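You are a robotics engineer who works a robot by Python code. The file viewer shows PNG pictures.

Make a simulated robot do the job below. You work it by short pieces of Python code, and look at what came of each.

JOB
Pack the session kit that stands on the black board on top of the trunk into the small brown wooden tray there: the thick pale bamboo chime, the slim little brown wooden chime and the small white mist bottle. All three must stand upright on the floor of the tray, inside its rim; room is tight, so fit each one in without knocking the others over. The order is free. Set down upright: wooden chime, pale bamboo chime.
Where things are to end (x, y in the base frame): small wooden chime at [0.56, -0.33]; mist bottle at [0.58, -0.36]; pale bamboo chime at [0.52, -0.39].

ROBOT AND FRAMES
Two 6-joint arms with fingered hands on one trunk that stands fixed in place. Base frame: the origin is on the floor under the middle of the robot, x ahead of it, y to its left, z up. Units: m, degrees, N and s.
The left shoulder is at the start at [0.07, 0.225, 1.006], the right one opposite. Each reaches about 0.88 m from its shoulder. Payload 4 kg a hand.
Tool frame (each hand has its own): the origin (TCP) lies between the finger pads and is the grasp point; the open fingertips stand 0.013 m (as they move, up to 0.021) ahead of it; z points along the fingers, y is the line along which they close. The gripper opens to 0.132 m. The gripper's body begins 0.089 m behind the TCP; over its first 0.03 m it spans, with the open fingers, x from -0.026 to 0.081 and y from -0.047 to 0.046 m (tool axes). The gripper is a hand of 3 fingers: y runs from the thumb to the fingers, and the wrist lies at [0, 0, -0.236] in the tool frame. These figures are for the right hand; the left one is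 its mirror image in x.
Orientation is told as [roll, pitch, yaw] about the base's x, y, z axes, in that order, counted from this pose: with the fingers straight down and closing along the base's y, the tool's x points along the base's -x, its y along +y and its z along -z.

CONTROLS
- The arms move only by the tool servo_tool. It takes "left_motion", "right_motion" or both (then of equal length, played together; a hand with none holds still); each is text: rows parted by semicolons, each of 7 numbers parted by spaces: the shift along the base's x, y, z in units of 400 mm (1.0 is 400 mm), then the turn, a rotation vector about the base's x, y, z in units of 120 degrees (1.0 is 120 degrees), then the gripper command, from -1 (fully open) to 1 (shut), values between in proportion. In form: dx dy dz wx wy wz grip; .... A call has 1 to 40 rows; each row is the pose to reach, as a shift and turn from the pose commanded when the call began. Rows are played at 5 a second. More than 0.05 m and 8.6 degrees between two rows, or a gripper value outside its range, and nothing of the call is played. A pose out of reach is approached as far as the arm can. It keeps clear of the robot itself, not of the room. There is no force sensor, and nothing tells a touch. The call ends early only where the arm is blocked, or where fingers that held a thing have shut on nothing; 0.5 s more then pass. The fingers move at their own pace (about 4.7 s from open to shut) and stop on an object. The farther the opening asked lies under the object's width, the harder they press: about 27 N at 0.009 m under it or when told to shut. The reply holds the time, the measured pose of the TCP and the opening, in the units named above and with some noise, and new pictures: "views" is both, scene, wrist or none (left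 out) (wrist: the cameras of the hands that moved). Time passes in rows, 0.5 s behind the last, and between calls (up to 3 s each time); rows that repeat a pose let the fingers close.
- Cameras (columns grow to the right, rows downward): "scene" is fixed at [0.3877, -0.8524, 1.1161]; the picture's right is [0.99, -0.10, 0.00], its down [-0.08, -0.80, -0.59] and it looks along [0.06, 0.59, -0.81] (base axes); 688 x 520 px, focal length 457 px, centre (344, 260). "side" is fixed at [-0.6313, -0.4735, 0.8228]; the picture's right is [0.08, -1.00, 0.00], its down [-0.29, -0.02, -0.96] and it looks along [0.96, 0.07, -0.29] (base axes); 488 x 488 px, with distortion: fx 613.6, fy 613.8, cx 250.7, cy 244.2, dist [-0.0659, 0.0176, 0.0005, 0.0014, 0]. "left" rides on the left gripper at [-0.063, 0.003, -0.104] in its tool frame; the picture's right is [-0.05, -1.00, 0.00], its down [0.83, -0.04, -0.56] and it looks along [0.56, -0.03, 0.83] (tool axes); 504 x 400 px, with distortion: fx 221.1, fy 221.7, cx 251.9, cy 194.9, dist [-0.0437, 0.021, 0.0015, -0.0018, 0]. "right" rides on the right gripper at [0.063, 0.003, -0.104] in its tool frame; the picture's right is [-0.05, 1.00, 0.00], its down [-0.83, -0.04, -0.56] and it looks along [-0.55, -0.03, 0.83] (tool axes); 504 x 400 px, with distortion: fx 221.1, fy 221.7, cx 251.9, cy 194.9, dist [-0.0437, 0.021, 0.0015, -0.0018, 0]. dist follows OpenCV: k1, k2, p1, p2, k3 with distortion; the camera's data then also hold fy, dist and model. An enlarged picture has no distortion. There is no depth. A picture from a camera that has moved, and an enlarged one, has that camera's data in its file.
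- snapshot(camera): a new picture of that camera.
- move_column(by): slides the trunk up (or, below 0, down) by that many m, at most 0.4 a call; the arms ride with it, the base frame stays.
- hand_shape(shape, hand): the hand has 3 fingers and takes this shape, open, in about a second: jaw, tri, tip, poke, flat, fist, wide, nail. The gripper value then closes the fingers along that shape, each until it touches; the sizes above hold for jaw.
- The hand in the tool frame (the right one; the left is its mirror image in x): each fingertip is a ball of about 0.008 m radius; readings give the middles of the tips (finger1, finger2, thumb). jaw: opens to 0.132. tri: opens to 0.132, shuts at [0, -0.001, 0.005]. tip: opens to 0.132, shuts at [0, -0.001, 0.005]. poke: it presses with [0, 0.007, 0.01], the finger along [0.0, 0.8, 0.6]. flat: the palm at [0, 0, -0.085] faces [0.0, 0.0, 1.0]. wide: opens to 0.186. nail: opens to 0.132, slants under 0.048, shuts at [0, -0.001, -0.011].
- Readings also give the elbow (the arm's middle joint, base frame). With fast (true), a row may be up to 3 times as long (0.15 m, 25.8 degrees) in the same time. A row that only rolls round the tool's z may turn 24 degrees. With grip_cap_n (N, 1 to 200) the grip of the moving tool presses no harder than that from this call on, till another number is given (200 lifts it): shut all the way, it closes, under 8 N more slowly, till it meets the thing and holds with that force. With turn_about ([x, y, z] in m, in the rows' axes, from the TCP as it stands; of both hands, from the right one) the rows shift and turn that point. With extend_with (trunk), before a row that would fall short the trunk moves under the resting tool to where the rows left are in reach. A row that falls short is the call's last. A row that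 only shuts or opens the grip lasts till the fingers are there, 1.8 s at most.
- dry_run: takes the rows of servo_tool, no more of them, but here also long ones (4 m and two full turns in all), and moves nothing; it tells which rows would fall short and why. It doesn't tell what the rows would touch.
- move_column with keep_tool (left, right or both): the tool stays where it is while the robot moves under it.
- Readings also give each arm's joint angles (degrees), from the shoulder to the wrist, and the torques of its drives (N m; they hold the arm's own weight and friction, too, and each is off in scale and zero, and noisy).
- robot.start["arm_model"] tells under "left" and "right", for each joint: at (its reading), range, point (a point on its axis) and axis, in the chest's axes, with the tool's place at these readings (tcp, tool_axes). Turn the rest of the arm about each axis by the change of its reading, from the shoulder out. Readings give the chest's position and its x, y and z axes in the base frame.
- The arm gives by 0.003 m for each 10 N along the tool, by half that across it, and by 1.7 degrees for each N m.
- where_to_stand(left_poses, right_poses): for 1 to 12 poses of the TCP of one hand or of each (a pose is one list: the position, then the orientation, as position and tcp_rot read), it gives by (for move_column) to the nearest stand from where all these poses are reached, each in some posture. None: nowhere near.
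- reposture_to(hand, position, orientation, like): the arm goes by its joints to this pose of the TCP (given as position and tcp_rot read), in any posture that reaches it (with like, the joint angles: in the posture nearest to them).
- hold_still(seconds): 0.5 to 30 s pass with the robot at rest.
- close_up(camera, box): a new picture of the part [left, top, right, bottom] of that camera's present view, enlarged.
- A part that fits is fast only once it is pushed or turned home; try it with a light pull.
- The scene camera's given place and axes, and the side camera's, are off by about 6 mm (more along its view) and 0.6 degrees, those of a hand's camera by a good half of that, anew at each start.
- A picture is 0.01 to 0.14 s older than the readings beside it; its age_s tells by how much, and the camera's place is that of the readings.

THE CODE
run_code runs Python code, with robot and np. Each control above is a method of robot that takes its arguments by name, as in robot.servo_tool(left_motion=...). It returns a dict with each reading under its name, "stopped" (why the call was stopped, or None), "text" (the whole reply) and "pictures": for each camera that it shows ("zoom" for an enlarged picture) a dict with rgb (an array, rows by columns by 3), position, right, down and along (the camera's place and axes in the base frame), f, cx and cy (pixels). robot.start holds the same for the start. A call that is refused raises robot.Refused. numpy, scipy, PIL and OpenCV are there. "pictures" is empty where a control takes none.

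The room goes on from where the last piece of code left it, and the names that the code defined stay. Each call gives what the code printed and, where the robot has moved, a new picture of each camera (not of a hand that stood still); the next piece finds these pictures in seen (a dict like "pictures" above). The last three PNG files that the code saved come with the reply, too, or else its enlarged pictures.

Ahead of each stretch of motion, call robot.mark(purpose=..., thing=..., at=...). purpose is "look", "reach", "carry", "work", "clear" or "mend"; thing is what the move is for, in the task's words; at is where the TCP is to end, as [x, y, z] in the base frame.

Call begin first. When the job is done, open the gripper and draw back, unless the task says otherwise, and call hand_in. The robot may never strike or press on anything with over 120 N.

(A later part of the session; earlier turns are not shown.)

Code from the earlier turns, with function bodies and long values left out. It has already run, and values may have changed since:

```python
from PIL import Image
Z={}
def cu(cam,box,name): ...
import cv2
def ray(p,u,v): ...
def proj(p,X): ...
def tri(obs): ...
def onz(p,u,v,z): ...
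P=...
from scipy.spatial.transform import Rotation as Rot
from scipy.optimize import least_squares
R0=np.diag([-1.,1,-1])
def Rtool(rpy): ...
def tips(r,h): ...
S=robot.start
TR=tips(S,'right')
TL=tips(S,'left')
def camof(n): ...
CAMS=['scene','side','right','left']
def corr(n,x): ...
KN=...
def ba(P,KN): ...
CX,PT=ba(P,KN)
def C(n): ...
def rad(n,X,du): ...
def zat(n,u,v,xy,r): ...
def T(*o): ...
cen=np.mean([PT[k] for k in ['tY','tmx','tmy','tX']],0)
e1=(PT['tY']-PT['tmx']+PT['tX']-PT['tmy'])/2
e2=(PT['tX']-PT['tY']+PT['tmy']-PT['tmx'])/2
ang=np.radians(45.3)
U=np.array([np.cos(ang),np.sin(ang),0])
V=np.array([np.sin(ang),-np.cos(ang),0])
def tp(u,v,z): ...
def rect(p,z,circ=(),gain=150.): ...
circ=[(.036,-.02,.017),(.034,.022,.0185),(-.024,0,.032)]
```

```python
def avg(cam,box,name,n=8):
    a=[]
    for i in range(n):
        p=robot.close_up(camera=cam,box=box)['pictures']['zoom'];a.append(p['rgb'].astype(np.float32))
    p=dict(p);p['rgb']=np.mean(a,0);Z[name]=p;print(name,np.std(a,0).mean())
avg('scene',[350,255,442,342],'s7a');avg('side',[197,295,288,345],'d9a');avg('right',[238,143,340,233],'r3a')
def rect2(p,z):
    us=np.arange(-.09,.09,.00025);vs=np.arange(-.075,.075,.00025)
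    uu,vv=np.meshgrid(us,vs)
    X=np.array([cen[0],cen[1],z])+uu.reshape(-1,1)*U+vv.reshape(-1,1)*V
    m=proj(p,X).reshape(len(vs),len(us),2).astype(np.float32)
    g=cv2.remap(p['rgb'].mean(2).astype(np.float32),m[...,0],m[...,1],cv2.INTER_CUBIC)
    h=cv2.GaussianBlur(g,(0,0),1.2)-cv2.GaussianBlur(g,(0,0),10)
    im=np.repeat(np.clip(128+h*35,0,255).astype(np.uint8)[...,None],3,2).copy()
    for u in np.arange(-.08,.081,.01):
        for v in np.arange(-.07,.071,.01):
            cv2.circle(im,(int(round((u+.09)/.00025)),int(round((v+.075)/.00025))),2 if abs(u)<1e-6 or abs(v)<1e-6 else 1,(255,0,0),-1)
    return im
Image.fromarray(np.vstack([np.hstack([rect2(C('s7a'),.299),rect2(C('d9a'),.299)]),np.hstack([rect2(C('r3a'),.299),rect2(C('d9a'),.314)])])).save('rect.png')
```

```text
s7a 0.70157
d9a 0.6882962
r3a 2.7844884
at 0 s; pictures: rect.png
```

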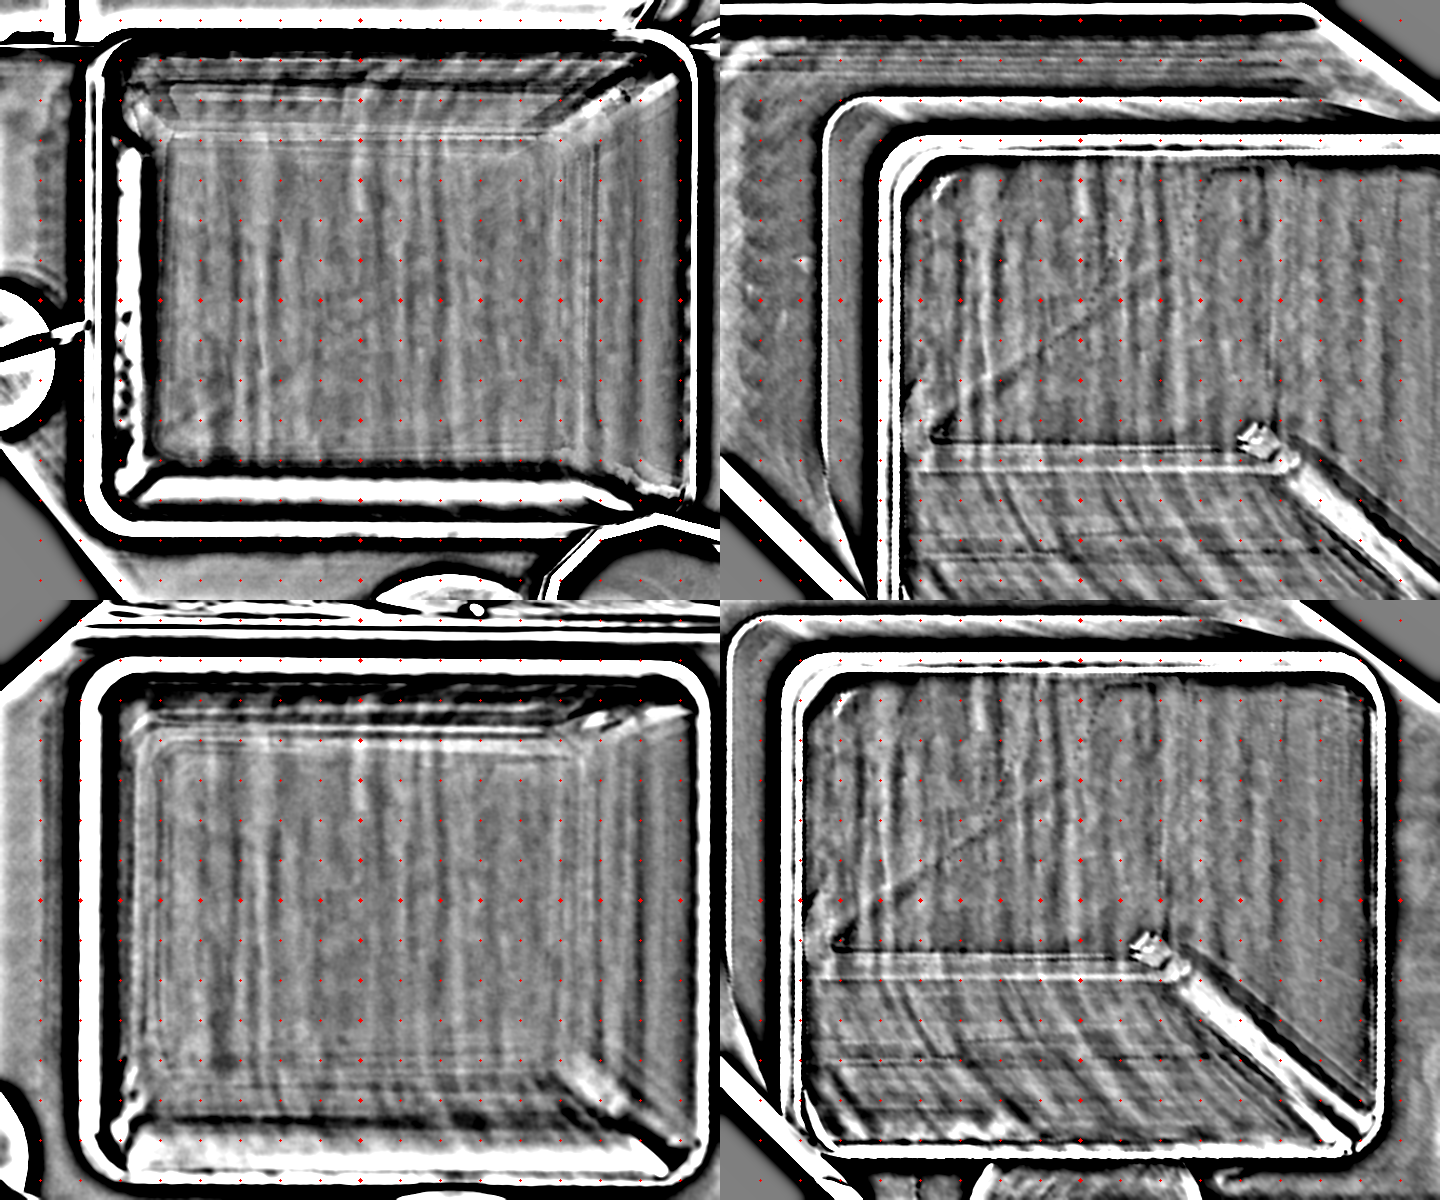

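```python
G={'small':tp(.035,-.0195,.35),'bottle':tp(.033,.022,.349),'bamboo':tp(-.022,-.002,.405)}
print(G)
poses=[[.4787,-.4792,.347,0,0,-45],list(G['small'])+[0,0,-45],[.620,-.237,.345,0,0,-45],list(G['bottle'])+[0,0,-45],[.4258,-.652,.40,0,0,10],list(G['bamboo'])+[0,0,45],[.4258,-.652,.50,0,0,10]]
poses=[[float(a) for a in p] for p in poses]
print(robot.where_to_stand(right_poses=poses)['text'])
for p in poses: print(p,robot.where_to_stand(right_poses=[p])['text'])
print(robot.where_to_stand(right_poses=poses,left_poses=[[0.6269, 0.0008, 0.6166,0,0,0]]*len(poses))['text'])
AM=S['arm_model']
def fk(h,q,dz=0):
    m=AM[h];R=np.eye(3);t=np.zeros(3);pts=[]
    for i in range(7):
        a=np.array(m['axis'][i]);p=np.array(m['point'][i]);pts.append(R@p+t)
        if np.linalg.norm(a)<.5: continue
        Ri=Rot.from_rotvec(a/np.linalg.norm(a)*np.radians(q[i]-m['at'][i])).as_matrix()
        t=t+R@(p-Ri@p);R=R@Ri
    Cx=np.array(S['chest axes']).T;c=np.array(S['chest position'])+[0,0,dz]
    return c+Cx@(R@np.array(m['tcp'])+t),Cx@R@np.array(m['tool_axes']).T,[c+Cx@p for p in pts]
def ik(h,pose,q0,dz):
    Rt=Rtool(pose[3:])
    def f(q):
        p,R,_=fk(h,q,dz);return np.r_[(p-pose[:3])*10,Rot.from_matrix(R@Rt.T).as_rotvec(),q[2]]
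    o=least_squares(f,q0);return o.x,o.cost
print(fk('right',S['right_joint angles'])[:2])
for dz in [-.12,-.15,-.2]:
    print(dz);q=np.array(S['right_joint angles'])
    for p in poses:
        q,c=ik('right',np.array(p),q,dz);print(q.round(0),round(c,5),fk('right',q,dz)[2][3].round(3))
    q,c=ik('left',np.array(S['left_position']+S['left_tcp_rot']),np.array(S['left_joint angles']),dz);print('left',q.round(0),c,fk('left',q,dz)[2][3].round(3))
```

```text
{'small': array([ 0.55256392, -0.33202204,  0.35      ]), 'bottle': array([ 0.58065531, -0.36263452,  0.349     ]), 'bamboo': array([ 0.52490941, -0.38484702,  0.405     ])}
by: -0.4
[0.4787, -0.4792, 0.347, 0.0, 0.0, -45.0] by: -0.3
[0.5525639162632974, -0.3320220422310789, 0.35, 0.0, 0.0, -45.0] by: -0.3
[0.62, -0.237, 0.345, 0.0, 0.0, -45.0] by: -0.4
[0.5806553050234056, -0.3626345213454608, 0.349, 0.0, 0.0, -45.0] by: -0.4
[0.4258, -0.652, 0.4, 0.0, 0.0, 10.0] by: -0.3
[0.524909408995876, -0.38484701954102335, 0.405, 0.0, 0.0, 45.0] by: -0.2
[0.4258, -0.652, 0.5, 0.0, 0.0, 10.0] by: -0.2
by: None
(array([ 0.34479189, -0.43394187,  0.58002523]), array([[-9.99744304e-01,  5.72526753e-04,  2.20520177e-02],
       [ 6.06294440e-04,  1.00000119e+00, -8.38163228e-04],
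       [-2.20507517e-02, -7.82550521e-04, -9.99744145e-01]]))
-0.12
[ 91.  32.  -0.  67. 179.  24. 104.] 0.0 [ 0.344 -0.397  0.861]
[ 90.  13.  -0.  63. 180.  27. 122.] 0.0 [ 0.386 -0.295  0.856]
[ 78.   1.   0.  35. 180.  43. 134.] 0.0 [ 0.381 -0.231  0.792]
[ 84.  14.   0.  49. 182.  36. 119.] 0.0 [ 0.379 -0.305  0.825]
[ 90.  50.  -0.  48. 181.  42.  29.] 0.0 [ 0.277 -0.472  0.854]
[102.  22.   0.  76. -10. -25. 213.] 0.0 [ 0.37  -0.346  0.917]
[119.  61.   0.  64. -35. -47. 228.] 0.0 [ 0.224 -0.506  0.935]
left [115. -25.   0.  52.  11. -61. 108.] 3.984769338515271e-19 [0.349 0.09  0.982]
-0.15
[ 97.  35.  -0.  72. 170.  24. 110.] 0.0 [ 0.338 -0.408  0.861]
[ 96.  13.  -0.  69. 177.  27. 124.] 0.0 [ 0.386 -0.299  0.856]
[ 86.   1.   0.  45. 180.  41. 134.] 0.0 [ 0.39  -0.232  0.802]
[ 91.  15.  -0.  56. 180.  35. 120.] 0.0 [ 0.382 -0.309  0.829]
[ 99.  53.  -0.  54. 170.  41.  35.] 0.0 [ 0.266 -0.484  0.855]
[107.  23.  -0.  81. 165.  26.  37.] 0.0 [ 0.363 -0.353  0.914]
[127.  64.  -0.  67. 136.  51.  53.] 0.0 [ 0.203 -0.514  0.918]
left [118. -25.  -0.  53.  12. -64. 107.] 3.3574152952576486e-16 [0.343 0.09  0.968]
-0.2
[108.  38.  -0.  80. 155.  27. 121.] 0.0 [ 0.32  -0.426  0.855]
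[104.  15.  -0.  76. 172.  28. 128.] 0.0 [ 0.381 -0.306  0.854]
[ 95.   1.  -0.  56. 180.  40. 134.] 0.0 [ 0.395 -0.232  0.807]
[100.  17.  -0.  65. 175.  35. 123.] 0.0 [ 0.381 -0.317  0.829]
[113.  59.  -0.  62. 152.  45.  45.] 0.0 [ 0.237 -0.5    0.844]
[116.  25.   0.  86. 158.  29.  42.] 0.0 [ 0.347 -0.363  0.905]
[198. 112.   0.  70.  63.  99.  61.] 0.0 [ 0.136 -0.524  0.699]
left [123. -25.  -0.  52.  14. -69. 107.] 1.0490846446411663e-24 [0.334 0.091 0.939]
at 0 s; pictures: scene, side
```

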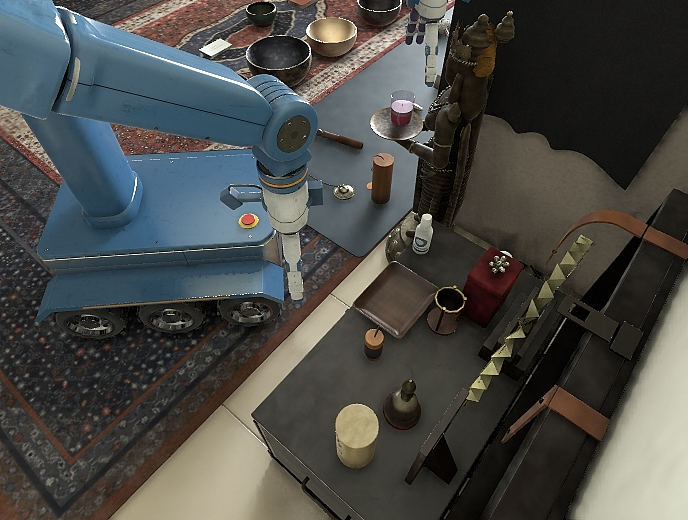

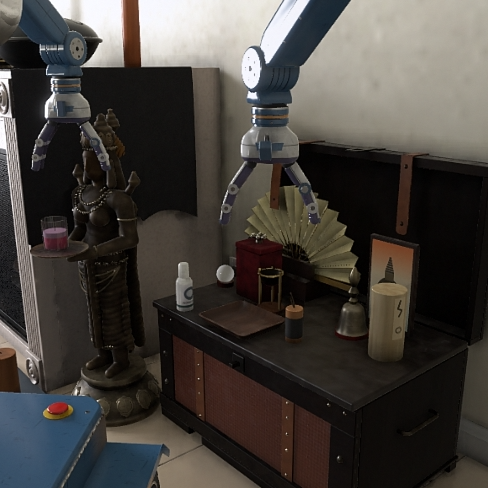

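```python
p0=np.array(S['right_position'])
for p in poses:
    d=(np.array(p[:3])+[0,0,.16]-p0)/.4
    row=f"{d[0]:.4f} {d[1]:.4f} {d[2]:.4f} 0 0 {p[5]/120:.4f} -1"
    print(np.round(p,3),robot.dry_run(right_motion=row)['text'],'\n')
print(robot.dry_run(left_motion="0 0 0.2 0 0 0 -1; 0 0 0.4 0 0 0 -1")['text'])
for dz in [-.3,-.4]:
    print(dz);q=np.array(S['right_joint angles'])
    for p in poses:
        q,c=ik('right',np.array(p),q,dz);print(q.round(0),round(c,5),fk('right',q,dz)[2][3].round(3))
```

```text
[  0.479  -0.479   0.347   0.      0.    -45.   ] every row is in reach
right fingertips at the last pose, as now bent (base frame): [[0.52, -0.418, 0.503], [0.537, -0.435, 0.503], [0.423, -0.532, 0.504]] 

[  0.553  -0.332   0.35    0.      0.    -45.   ] right hand would fall short: row 1 (row 1: joint 4 at its end (1 is at the shoulder); short by 0.05 m and 10.0 degrees; another posture of the arm reaches the last pose; with extend_with the robot looks for a place from which the rows are in reach)
right fingertips at the last pose, as now bent (base frame): [[0.594, -0.271, 0.506], [0.611, -0.288, 0.506], [0.497, -0.385, 0.507]] 

[  0.62   -0.237   0.345   0.      0.    -45.   ] right hand would fall short: row 1 (row 1: joint 4 at its end (1 is at the shoulder); short by 0.143 m and 19.0 degrees; another posture of the arm reaches the last pose; with extend_with the robot looks for a place from which the rows are in reach)
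right fingertips at the last pose, as now bent (base frame): [[0.662, -0.176, 0.501], [0.678, -0.193, 0.501], [0.565, -0.29, 0.502]] 

[  0.581  -0.363   0.349   0.      0.    -45.   ] right hand would fall short: row 1 (row 1: joint 4 at its end (1 is at the shoulder); short by 0.071 m and 13.0 degrees; another posture of the arm reaches the last pose; with extend_with the robot looks for a place from which the rows are in reach)
right fingertips at the last pose, as now bent (base frame): [[0.622, -0.301, 0.505], [0.639, -0.318, 0.505], [0.525, -0.415, 0.506]] 

[ 0.426 -0.652  0.4    0.     0.    10.   ] every row is in reach
right fingertips at the last pose, as now bent (base frame): [[0.399, -0.581, 0.556], [0.422, -0.577, 0.556], [0.436, -0.725, 0.557]] 

[ 0.525 -0.385  0.405  0.     0.    45.   ] every row is in reach
right fingertips at the last pose, as now bent (base frame): [[0.462, -0.34, 0.561], [0.479, -0.324, 0.561], [0.575, -0.437, 0.562]] 

[ 0.426 -0.652  0.5    0.     0.    10.   ] right hand would fall short: row 1 (row 1: the arm can't take that pose from this posture; short by 0.183 m and 7.0 degrees; another posture of the arm reaches the last pose; with extend_with the robot looks for a place from which the rows are in reach)
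right fingertips at the last pose, as now bent (base frame): [[0.399, -0.581, 0.656], [0.422, -0.577, 0.656], [0.436, -0.725, 0.657]] 

left hand would fall short: row 1, 2 (row 1: joint 2 at its end (1 is at the shoulder); short by 0.05 m and 0.0 degrees; the last pose is in reach with the trunk moved by 0.15 m; with extend_with the robot looks for a place from which the rows are in reach)
left fingertips at the last pose, as now bent (base frame): [[0.637, 0.074, 0.773], [0.613, 0.073, 0.772], [0.627, -0.075, 0.773]]
-0.3
[128.  46.  -0.  90. 134.  38. 135.] 0.0 [ 0.266 -0.456  0.82 ]
[120.  17.  -0.  86. 165.  34. 133.] 0.0 [ 0.353 -0.318  0.835]
[111.   1.  -0.  68. 179.  43. 134.] 0.0 [ 0.382 -0.233  0.794]
[116.  19.   0.  76. 167.  39. 128.] 0.0 [ 0.359 -0.328  0.812]
[198. 112.   0.  70.  63.  99.  61.] 0.0 [ 0.136 -0.524  0.599]
[212. 152.  -0.  93.  29. 125.  46.] 0.0 [ 0.249 -0.377  0.482]
[159.  70.  -0.  71. 116.  76.  62.] 0.0 [ 0.139 -0.528  0.798]
-0.4
[145.  50.   0.  94. 128.  53. 139.] 0.0 [ 0.213 -0.472  0.759]
[134.  18.   0.  90. 162.  44. 135.] 0.0 [ 0.313 -0.323  0.797]
[124.   2.   0.  73. 179.  51. 134.] 0.0 [ 0.356 -0.234  0.76 ]
[129.  20.   0.  80. 163.  49. 131.] 0.0 [ 0.325 -0.334  0.774]
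[211. 110.  -0.  71.  61. 113.  61.] 0.0 [ 0.153 -0.528  0.526]
[225. 151.   0.  93.  30. 137.  47.] 0.0 [ 0.291 -0.38   0.425]
[236. 117.  -0.  66.  41. 130.  51.] 0.0 [ 0.21  -0.511  0.548]
at 0 s; pictures: scene, side
```

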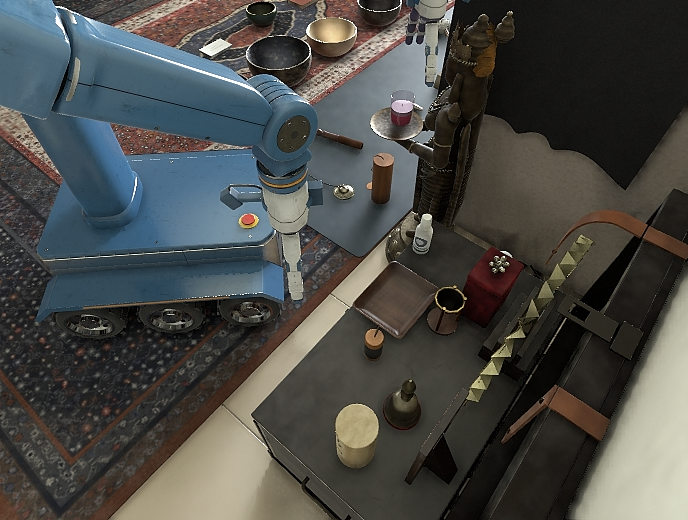

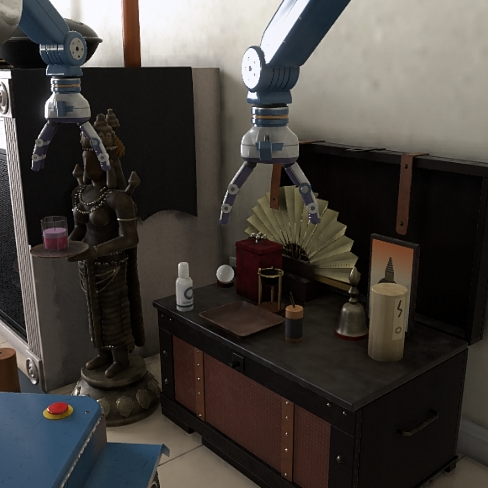

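```python
Cfix=Rot.from_euler('y',0.0395).as_matrix()
def fk(h,q,dz=0):
    m=AM[h];R=np.eye(3);t=np.zeros(3);pts=[]
    for i in range(7):
        a=np.array(m['axis'][i]);p=np.array(m['point'][i]);pts.append(R@p+t)
        if np.linalg.norm(a)<.5: continue
        Ri=Rot.from_rotvec(a/np.linalg.norm(a)*np.radians(q[i]-m['at'][i])).as_matrix()
        t=t+R@(p-Ri@p);R=R@Ri
    c=np.array(S[h+'_position'])-Cfix@np.array(m['tcp'])+[0,0,dz]
    return c+Cfix@(R@np.array(m['tcp'])+t),Cfix@R@np.array(m['tool_axes']).T,[c+Cfix@p for p in pts]
q0=np.array(S['right_joint angles'])
q1,c=ik('right',np.array([.4787,-.4792,.61,0,0,-45]),np.array([110,38,0,80,-25,-28,-60.]),0);print(q1.round(1),c)
for s in np.linspace(0,1,9):
    p,R,_=fk('right',q0+(q1-q0)*s);print(p.round(3),Rot.from_matrix(R@R0).as_euler('xyz',degrees=True).round(0))
q=q1
for p in poses[:6]:
    for up in [0,.06,.12]:
        q,c=ik('right',np.array(p)+[0,0,up,0,0,0],q,-.16);print(np.round(p,2),up,q.round(0),round(c,6))
print(robot.dry_run(left_motion=";".join(f"{-.25*s:.4f} {.2*s:.4f} {.3*s:.4f} 0 0 0 -1" for s in [.05,.2,.4,.6,.8,1]))['text'])
```

```text
[124.2  46.9  -0.   91.1 -48.2 -32.4 -43.5] 1.3049366010044045e-23
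[ 0.356 -0.435  0.577] [-0. -0. -0.]
[ 0.421 -0.479  0.587] [-14.  -7.  34.]
[ 0.481 -0.497  0.608] [-28.  -0.  70.]
[ 0.526 -0.49   0.629] [-32.  16. 105.]
[ 0.551 -0.468  0.64 ] [-22.  32. 146.]
[ 0.552 -0.444  0.638] [  -1.   35. -165.]
[ 0.534 -0.432  0.626] [  14.   24. -120.]
[ 0.506 -0.443  0.614] [ 13.   8. -82.]
[ 0.479 -0.479  0.61 ] [ -0.   0. -45.]
[  0.48  -0.48   0.35   0.     0.   -45.  ] 0 [102.  37.  -0.  78. -19. -21. -65.] 0.0
[  0.48  -0.48   0.35   0.     0.   -45.  ] 0.06 [115.  43.   0.  87. -38. -27. -50.] 0.0
[  0.48  -0.48   0.35   0.     0.   -45.  ] 0.12 [128.  48.  -0.  93. -51. -35. -42.] 0.0
[  0.55  -0.33   0.35   0.     0.   -45.  ] 0 [100.  14.   0.  76.  -6. -23. -54.] 0.0
[  0.55  -0.33   0.35   0.     0.   -45.  ] 0.06 [110.  16.  -0.  84. -12. -25. -49.] 0.0
[  0.55  -0.33   0.35   0.     0.   -45.  ] 0.12 [120.  17.   0.  90. -18. -29. -45.] 0.0
[  0.62  -0.24   0.34   0.     0.   -45.  ] 0 [ 92.   1.  -0.  56.  -0. -35. -46.] 0.0
[  0.62  -0.24   0.34   0.     0.   -45.  ] 0.06 [103.   1.   0.  66.  -0. -35. -46.] 0.0
[  0.62  -0.24   0.34   0.     0.   -45.  ] 0.12 [112.   1.  -0.  73.  -1. -38. -46.] 0.0
[  0.58  -0.36   0.35   0.     0.   -45.  ] 0 [ 96.  16.  -0.  65.  -3. -30. -59.] 0.0
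[  0.58  -0.36   0.35   0.     0.   -45.  ] 0.06 [107.  18.  -0.  74.  -9. -31. -55.] 0.0
[  0.58  -0.36   0.35   0.     0.   -45.  ] 0.12 [116.  20.  -0.  80. -15. -35. -51.] 0.0
[ 0.43 -0.65  0.4   0.    0.   10.  ] 0 [ 106.   58.   -0.   61.  -20.  -39. -141.] 0.0
[ 0.43 -0.65  0.4   0.    0.   10.  ] 0.06 [ 125.   66.    0.   68.  -44.  -47. -127.] 0.0
[ 0.43 -0.65  0.4   0.    0.   10.  ] 0.12 [ 145.   74.   -0.   73.  -63.  -60. -119.] 0.0
[ 0.52 -0.38  0.4   0.    0.   45.  ] 0 [ 111.   25.   -0.   87.  -22.  -23. -139.] 0.0
[ 0.52 -0.38  0.4   0.    0.   45.  ] 0.06 [ 122.   28.   -0.   93.  -30.  -28. -132.] 0.0
[ 0.52 -0.38  0.4   0.    0.   45.  ] 0.12 [ 132.   30.    0.   97.  -35.  -35. -129.] 0.0
left hand would fall short: row 2, 3, 4, 5, 6 (row 2: joint 2 at its end (1 is at the shoulder); short by 0.009 m and 0.0 degrees; the last pose is in reach with the trunk moved by 0.2 m; with extend_with the robot looks for a place from which the rows are in reach)
left fingertips at the last pose, as now bent (base frame): [[0.537, 0.154, 0.733], [0.513, 0.153, 0.732], [0.527, 0.005, 0.733]]
at 0 s; pictures: scene, side
```

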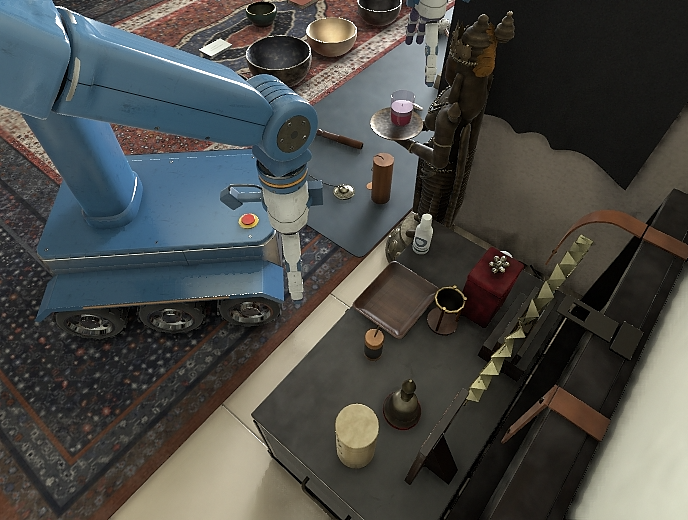

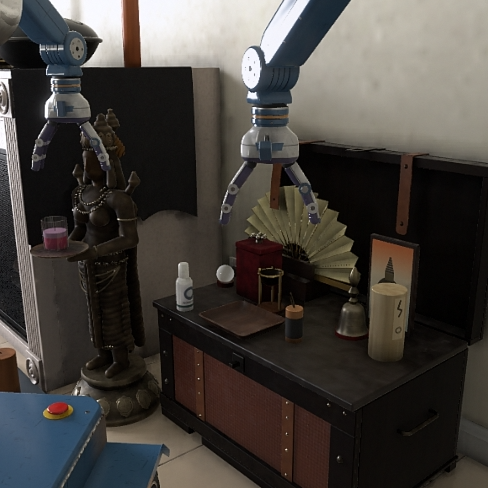

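```python
q1,c=ik('right',np.array([.4787,-.4792,.61,0,0,135]),np.array([124,47,0,91,-48,-32,136.]),0);print(q1.round(1),c)
for s in np.linspace(0,1,9):
    p,R,_=fk('right',q0+(q1-q0)*s);print(p.round(3),Rot.from_matrix(R@R0).as_euler('xyz',degrees=True).round(0))
for p,y in zip(poses,[135,135,135,135,192,220]): p[5]=y
q=q1
for p in poses[:6]:
    for up in [0,.06,.12]:
        q,c=ik('right',np.array(p)+[0,0,up,0,0,0],q,-.16);print(np.round(p,2),up,q.round(0),round(c,6))
def ss(n): 
    t=np.arange(1,n+1)/n; return t*t*(3-2*t)
LM=";".join(f"{-.08/.4*s:.4f} {.18/.4*s:.4f} {.06/.4*s:.4f} 0 0 0 -1" for s in ss(9))
print(robot.dry_run(left_motion=LM)['text'])
print('frame foot',onz(C('s2'),398,472,.296), 'bell',PT['belltop'])
```

```text
[124.2  46.9  -0.   91.1 -48.2 -32.4 136.5] 2.95267186407096e-17
[ 0.356 -0.435  0.577] [-0. -0. -0.]
[ 0.421 -0.479  0.587] [-10. -12.  11.]
[ 0.481 -0.497  0.608] [-20. -20.  28.]
[ 0.526 -0.491  0.629] [-29. -22.  48.]
[ 0.551 -0.468  0.64 ] [-34. -19.  68.]
[ 0.552 -0.444  0.638] [-33. -13.  87.]
[ 0.534 -0.433  0.626] [-26.  -8. 104.]
[ 0.506 -0.443  0.614] [-15.  -3. 120.]
[ 0.479 -0.479  0.61 ] [ -0.   0. 135.]
[  0.48  -0.48   0.35   0.     0.   135.  ] 0 [102.  37.  -0.  78. -19. -22. 115.] 0.0
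[  0.48  -0.48   0.35   0.     0.   135.  ] 0.06 [115.  43.   0.  87. -38. -27. 130.] 0.0
[  0.48  -0.48   0.35   0.     0.   135.  ] 0.12 [128.  48.   0.  93. -51. -35. 138.] 0.0
[  0.55  -0.33   0.35   0.     0.   135.  ] 0 [100.  14.   0.  76.  -6. -23. 126.] 0.0
[  0.55  -0.33   0.35   0.     0.   135.  ] 0.06 [110.  16.   0.  84. -12. -25. 131.] 0.0
[  0.55  -0.33   0.35   0.     0.   135.  ] 0.12 [120.  18.  -0.  90. -18. -29. 135.] 0.0
[  0.62  -0.24   0.34   0.     0.   135.  ] 0 [ 92.   1.   0.  56.  -0. -35. 134.] 0.0
[  0.62  -0.24   0.34   0.     0.   135.  ] 0.06 [103.   1.   0.  66.  -0. -35. 134.] 0.0
[  0.62  -0.24   0.34   0.     0.   135.  ] 0.12 [112.   1.  -0.  73.  -1. -38. 134.] 0.0
[  0.58  -0.36   0.35   0.     0.   135.  ] 0 [ 96.  16.   0.  65.  -3. -30. 121.] 0.0
[  0.58  -0.36   0.35   0.     0.   135.  ] 0.06 [107.  18.  -0.  74.  -9. -31. 125.] 0.0
[  0.58  -0.36   0.35   0.     0.   135.  ] 0.12 [116.  20.  -0.  80. -15. -35. 129.] 0.0
[  0.43  -0.65   0.4    0.     0.   192.  ] 0 [106.  58.   0.  61. -20. -39.  37.] 0.0
[  0.43  -0.65   0.4    0.     0.   192.  ] 0.06 [125.  66.   0.  68. -44. -47.  50.] 0.0
[  0.43  -0.65   0.4    0.     0.   192.  ] 0.12 [145.  74.  -0.  73. -63. -60.  59.] 0.0
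[  0.52  -0.38   0.4    0.     0.   220.  ] 0 [111.  25.   0.  87. -22. -23.  46.] 0.0
[  0.52  -0.38   0.4    0.     0.   220.  ] 0.06 [122.  28.   0.  93. -30. -28.  53.] 0.0
[  0.52  -0.38   0.4    0.     0.   220.  ] 0.12 [132.  30.  -0.  97. -35. -35.  56.] 0.0
every row is in reach
left fingertips at the last pose, as now bent (base frame): [[0.557, 0.254, 0.673], [0.533, 0.253, 0.672], [0.547, 0.105, 0.673]]
frame foot [ 0.5062 -0.7151  0.296 ] bell [ 0.5148275  -0.59614624  0.43936562]
at 0 s; pictures: scene, side
```

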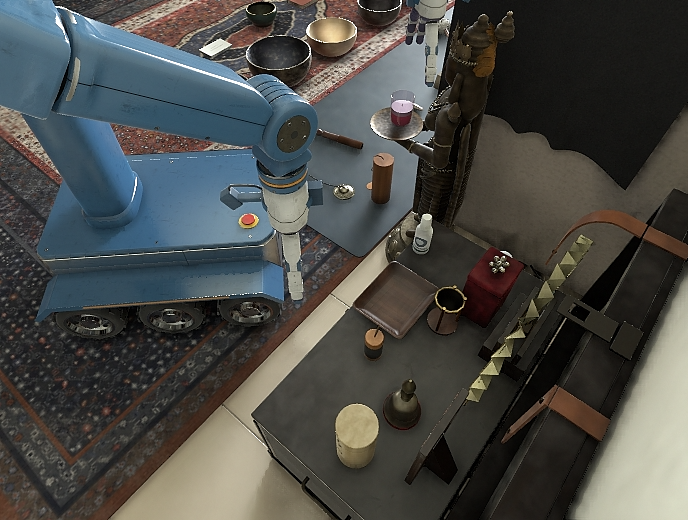

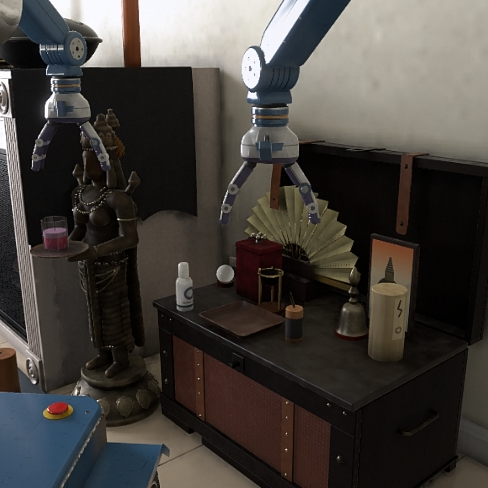

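```python
robot.mark(purpose="clear",thing="left hand away from the statue and candle, so that the trunk can sink",at=[0.547,0.181,0.677])
r=robot.servo_tool(left_motion=LM);print(r['stopped'],r['left_position'])
if not r['stopped']:
    robot.mark(purpose="reach",thing="small wooden chime",at=[.4787,-.4792,.347])
    r=robot.reposture_to(hand='right',position=[.4787,-.4792,.60],orientation=[0,0,135],like=[float(a) for a in q1.round(1)])
    print(r['text'])
```

```text
None [0.5469, 0.1798, 0.6768]
clock: 5.6
left_position: [0.5461, 0.1797, 0.6762]
left_tcp_rot: [0.4, -0.3, 0.6]
left_finger_gap: 0.1321
left_shape: jaw
left_fingertips: [[-0.0119, 0.0738, 0.0058], [0.012, 0.0739, 0.0056], [-0.0008, -0.0755, 0.0032]]
left_joint angles: [127.7, -8.6, 0.0, 97.1, 9.5, -29.4, 89.2]
left_joint torques: [16.75, 2.03, -0.08, -1.89, 0.09, 0.03, 0.25]
left_elbow: [0.3395, 0.1782, 1.1772]
right_position: [0.4794, -0.4776, 0.5995]
right_tcp_rot: [-0.1, -0.3, 134.9]
right_finger_gap: 0.1318
right_shape: jaw
right_fingertips: [[0.0118, 0.0742, 0.005], [-0.0123, 0.074, 0.0047], [-0.0003, -0.0752, 0.0035]]
right_joint angles: [121.7, 45.8, 0.0, 89.4, -44.4, -31.1, 133.7]
right_joint torques: [12.68, -4.61, -0.15, -2.97, -0.13, 0.05, -0.01]
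right_elbow: [0.2774, -0.4555, 1.0992]
trunk travel left (down, up): [-0.539, 0.301]
chest position: [0.02, 0.0001, 1.0105]
chest axes: [[0.9998, 0.0002, -0.0192], [-0.0002, 1.0, 0.0], [0.0192, 0.0, 0.9998]]
at 6 s; pictures: scene, right, left, side
```

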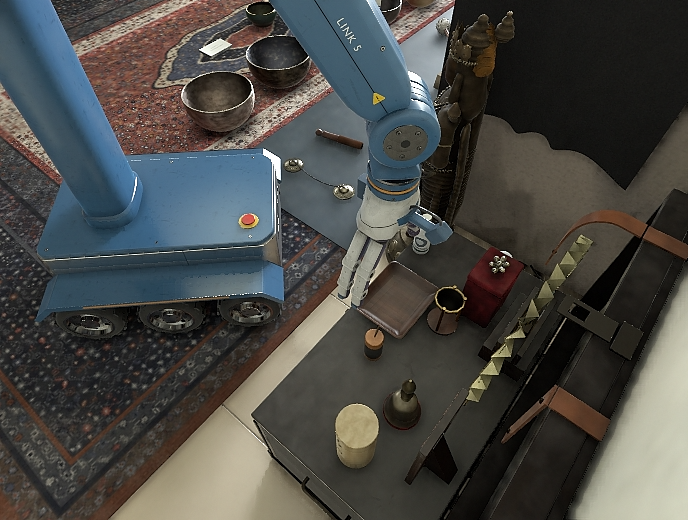

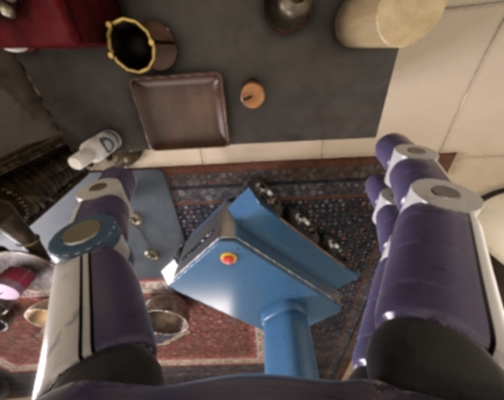

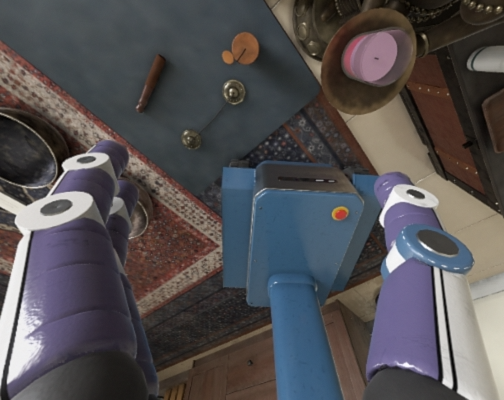

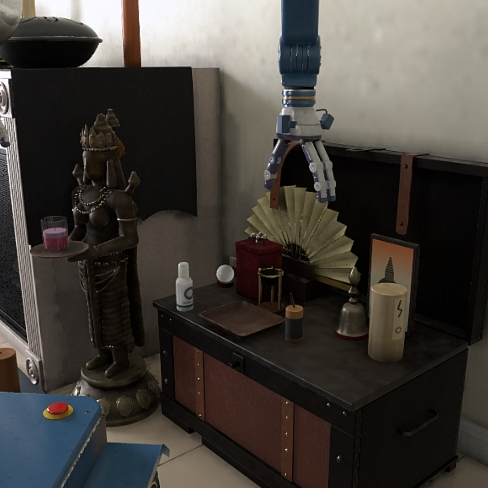

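```python
def cu(cam,box,name):
    p=robot.close_up(camera=cam,box=box)['pictures']['zoom']; Z[name]=p
    Image.fromarray(p['rgb']).save(name+'.png')
Z['R1']=seen['right']
cu('right',[55,15,275,190],'r4')
cu('right',[260,0,460,120],'r5')
r=robot.move_column(by=-0.15);print(r['text'])
cu('right',[60,30,300,220],'r6')
```

```text
clock: 8.1
left_position: [0.5468, 0.1799, 0.5274]
left_tcp_rot: [0.4, -0.3, 0.5]
left_finger_gap: 0.1321
left_shape: jaw
left_fingertips: [[-0.0119, 0.0738, 0.0058], [0.012, 0.0739, 0.0056], [-0.0008, -0.0755, 0.0032]]
left_joint angles: [127.4, -8.5, 0.0, 96.3, 9.2, -29.8, 89.4]
left_joint torques: [16.05, 2.26, 0.26, -2.36, 0.03, 0.1, 0.19]
left_elbow: [0.3417, 0.177, 1.0262]
right_position: [0.4787, -0.4791, 0.4499]
right_tcp_rot: [-0.1, -0.3, 134.9]
right_finger_gap: 0.1318
right_shape: jaw
right_fingertips: [[0.0118, 0.0742, 0.005], [-0.0123, 0.074, 0.0047], [-0.0003, -0.0752, 0.0035]]
right_joint angles: [121.3, 45.3, 0.0, 88.8, -43.3, -31.2, 133.0]
right_joint torques: [12.62, -5.33, -0.12, -3.49, 0.06, 0.06, -0.07]
right_elbow: [0.2798, -0.4537, 0.9484]
trunk travel left (down, up): [-0.389, 0.451]
chest position: [0.0166, 0.0005, 0.861]
chest axes: [[0.9998, 0.0002, -0.0193], [-0.0002, 1.0, -0.0001], [0.0193, 0.0001, 0.9998]]
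at 8 s; pictures: scene, right, left, side, r4.png, r5.png, r6.png
```

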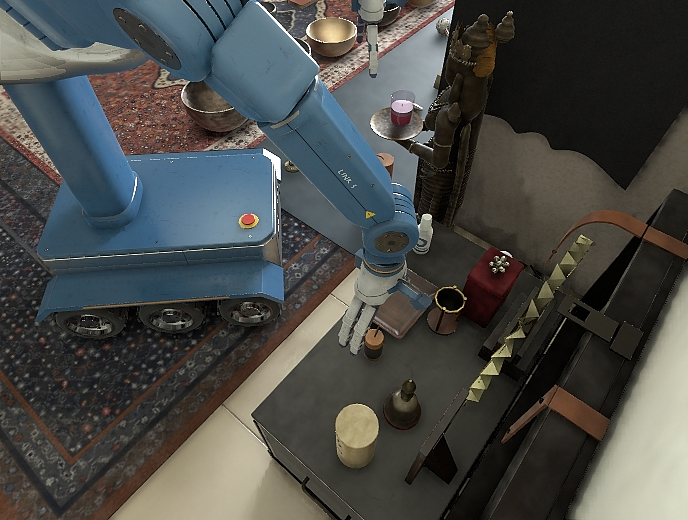

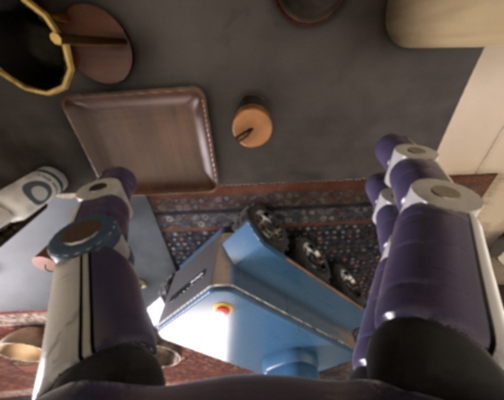

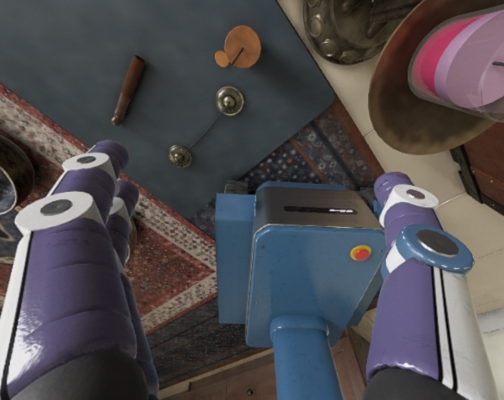

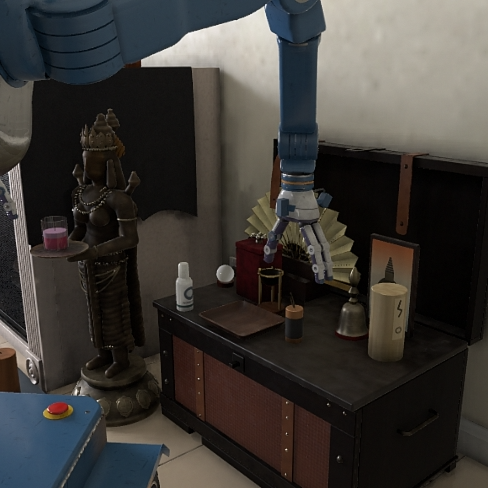

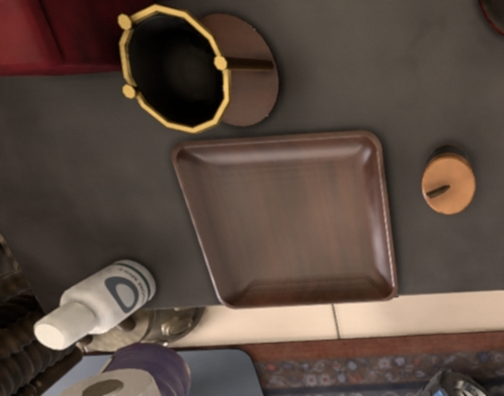

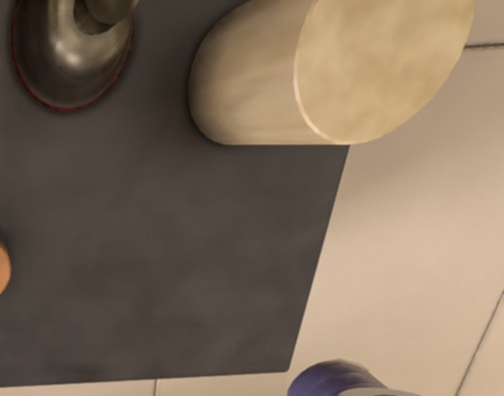

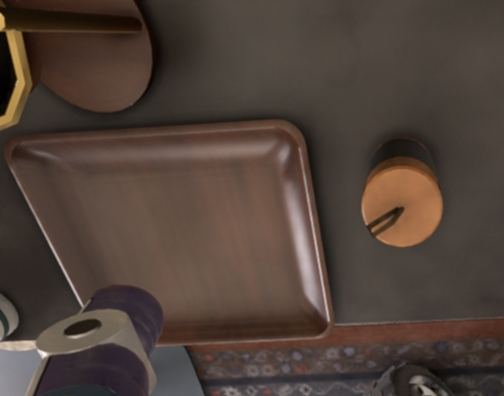

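```python
print('before',onz(C('r6'),402,208,PT['small'][2]),onz(C('r4'),448,186,PT['small'][2]),onz(C('r4'),50,336,PT['bottle'][2]))
P['small']+=[('r6',402,208),('r4',448,186)]
P['bottle']+=[('r4',50,336)]
P['post']+=[('r4',221,63)]
P['post2']=[('s3',580,167),('d2',263,68),('r4',128,92)]
P['post3']=[('s3',627,220),('d2',311,61),('r4',124,22)]
P['tmy']+=[('r4',376,134),('r6',296,127)]
P['tmx']+=[('r4',394,297),('r6',329,334)]
P['tX']+=[('r4',174,147),('r6',7,141)]
P['tY']+=[('r4',225,305)]
P['estop']+=[('R1',228.5,259)]
CX,PT=ba(P,KN)
cen=np.mean([PT[k] for k in ['tY','tmx','tmy','tX']],0);print(cen)
def circle(c,r,n=60):
    a=np.linspace(0,2*np.pi,n);return np.array(c)+r*np.stack([np.cos(a),np.sin(a),0*a],1)
def overlay(n,curves,s=2):
    p=C(n);im=cv2.resize(np.clip(p['rgb'],0,255).astype(np.uint8),None,fx=s,fy=s,interpolation=cv2.INTER_CUBIC)
    for c in curves:
        for u,v in proj(p,c):
            if abs(u)<5000 and abs(v)<5000: cv2.circle(im,(int(u*s),int(v*s)),1,(0,255,0),-1)
    Image.fromarray(im).save('o_'+n+'.png');return im
def trayc():
    t=np.linspace(-1,1,30);o=[]
    for a,b,z in [(.075,.063,.314),(.053,.042,.299)]:
        o+=[tp(a*x,b*y,z) for x in t for y in (-1,1)]+[tp(a*y,b*x,z) for x in t for y in (-1,1)]
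    return np.array(o)
RAD={'small':.017,'bottle':.0185,'bamboo':.032}
cv=[trayc()]+[circle(PT[k],RAD[k] if k!='bottle' else .0105) for k in RAD]+[circle([*PT[k][:2],.296],RAD[k]) for k in RAD]
for n in ['r4','r5','r6']: overlay(n,cv)
```

```text
before [ 0.477  -0.4766  0.3643] [ 0.4786 -0.477   0.3643] [ 0.6222 -0.2314  0.4028]
cost 25.315392890715785 168 2.0165737777585453
[[ 2.01 -3.08 -0.89 -0.1  -0.38  0.03]
 [ 1.    0.21 -2.44  0.03  0.16  0.14]
 [ 0.07  1.08  3.31 -0.56  0.08  0.29]
 [-1.24  0.44  5.64 -0.   -0.05  0.35]]
bottle [ 0.6204 -0.2361  0.403 ]
small [ 0.4779 -0.4781  0.3644]
bamboo [ 0.4251 -0.6509  0.4272]
tY [ 0.5506 -0.2777  0.3133]
tmx [ 0.4485 -0.3789  0.3162]
tmy [ 0.5317 -0.4621  0.3148]
tX [ 0.6329 -0.3609  0.3135]
ball [ 0.786  -0.3081  0.3227]
estop [ 0.2252 -0.0903  0.2776]
screw [ 0.2291 -0.1403  0.2711]
wick [0.6071 0.0412 0.482 ]
floorchime [0.6083 0.2023 0.1775]
cymbal [0.489  0.2433 0.0264]
belltop [ 0.5139 -0.595   0.4386]
post [ 0.6089 -0.4477  0.3907]
spike [ 0.6712 -0.1233  0.5948]
crown [ 0.718  -0.042   0.7137]
post2 [ 0.6407 -0.4021  0.3883]
post3 [ 0.6535 -0.4301  0.3889]
[ 0.54093484 -0.3698978   0.31443503]
at 8 s; pictures: o_r4.png, o_r5.png, o_r6.png
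```

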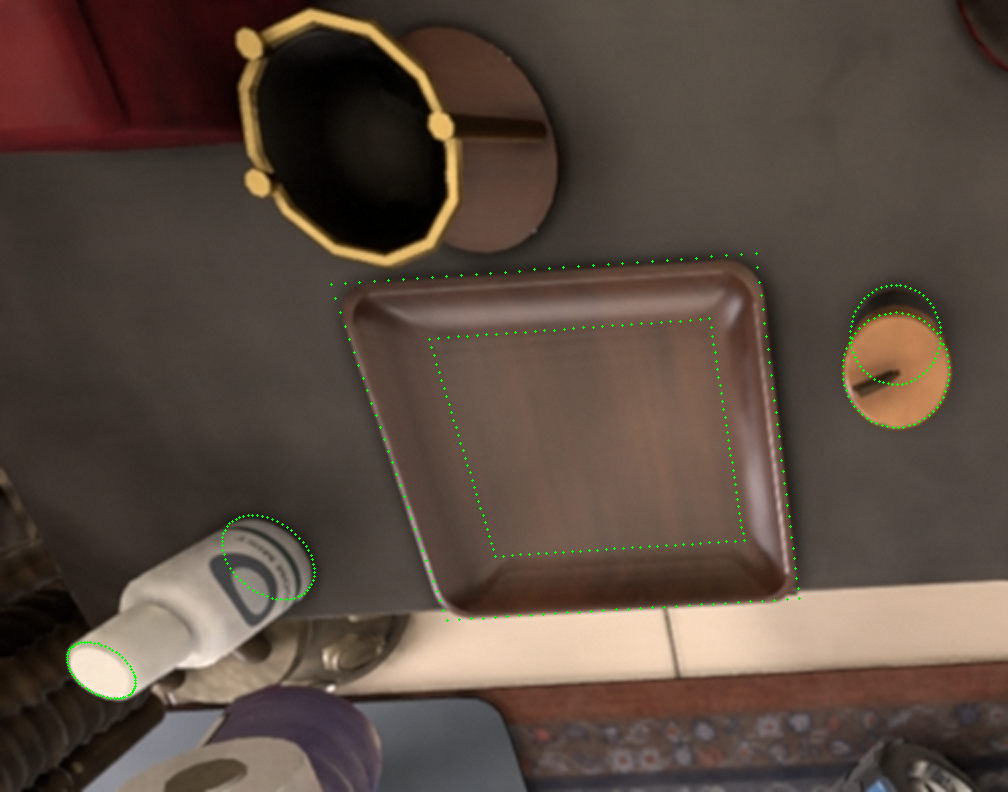

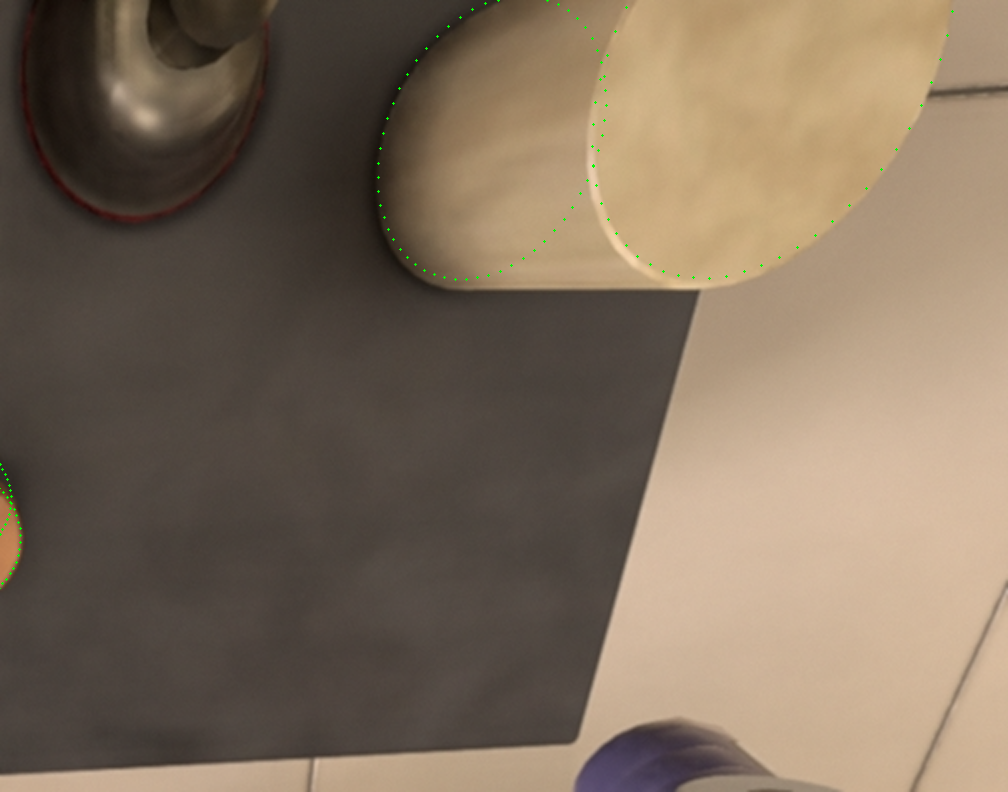

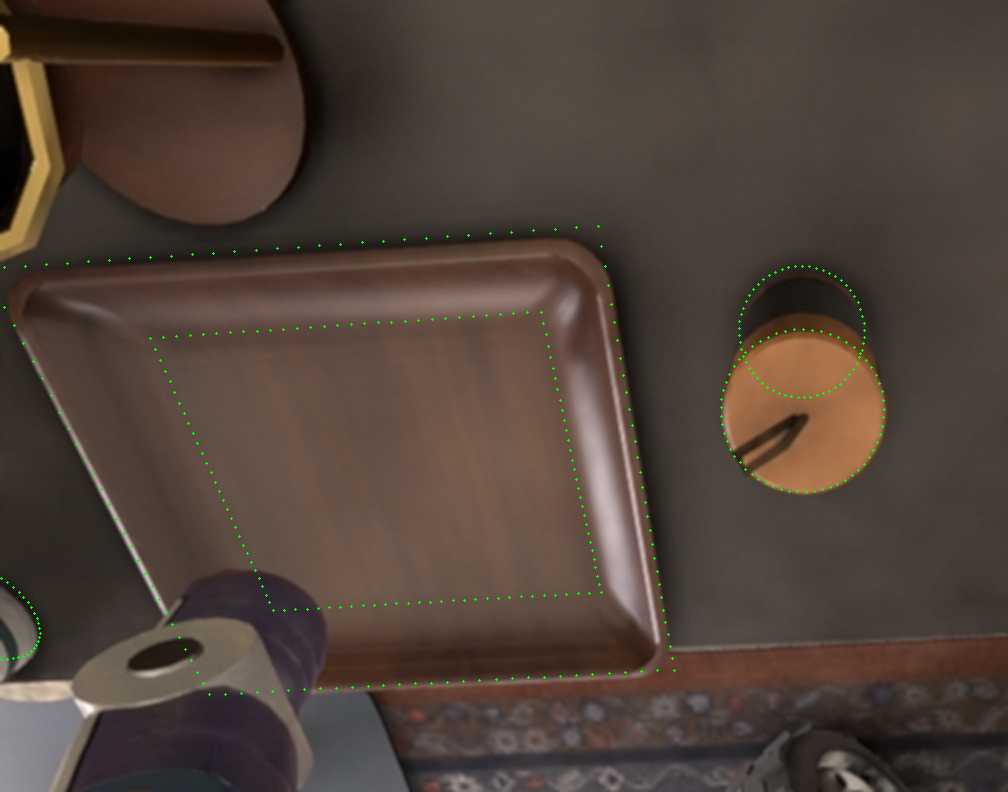

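```python
from scipy.interpolate import PchipInterpolator
CMD=np.array([.4787,-.4792,.45,135.])
def gv(gap): return float(np.clip(1-gap/.066,-1,1))
def rows(path,grips):
    if np.isscalar(grips): grips=[grips]*len(path)
    return ";".join(f"{(p[0]-CMD[0])/.4:.5f} {(p[1]-CMD[1])/.4:.5f} {(p[2]-CMD[2])/.4:.5f} 0 0 {(p[3]-CMD[3])/120:.5f} {g:.4f}" for p,g in zip(path,grips))
def play(path,grips,**kw):
    global CMD,last
    last=robot.servo_tool(right_motion=rows(path,grips),**kw)
    CMD=np.array(path[-1],float)
    print('stopped',last['stopped'],'cmd',CMD.round(4),'at',last['right_position'],last['right_tcp_rot'],'gap',last['right_finger_gap'],last['right_fingertips'],last['right_joint torques'])
    if last['stopped']: print(last['text'])
    return last
def line(to,n): return [CMD+(np.array(to)-CMD)*s for s in ss(n)]
r=play(line([.4777,-.4778,.348,135],12),gv(.056))
cu('right',[130,90,380,290],'r7')
cu('side',[250,265,340,355],'d10')
cu('scene',[330,290,430,380],'s10')
```

```text
stopped None cmd [  0.4777  -0.4778   0.348  135.    ] at [0.4781, -0.4785, 0.347] [-0.1, -0.3, 134.8] gap 0.056 [[0.0126, 0.0362, 0.005], [-0.0122, 0.0357, 0.0055], [0.0002, -0.037, 0.0035]] [14.74, -0.47, -0.17, -2.94, -0.11, 0.05, 0.01]
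at 11 s; pictures: scene, right, side, r7.png, d10.png, s10.png
```

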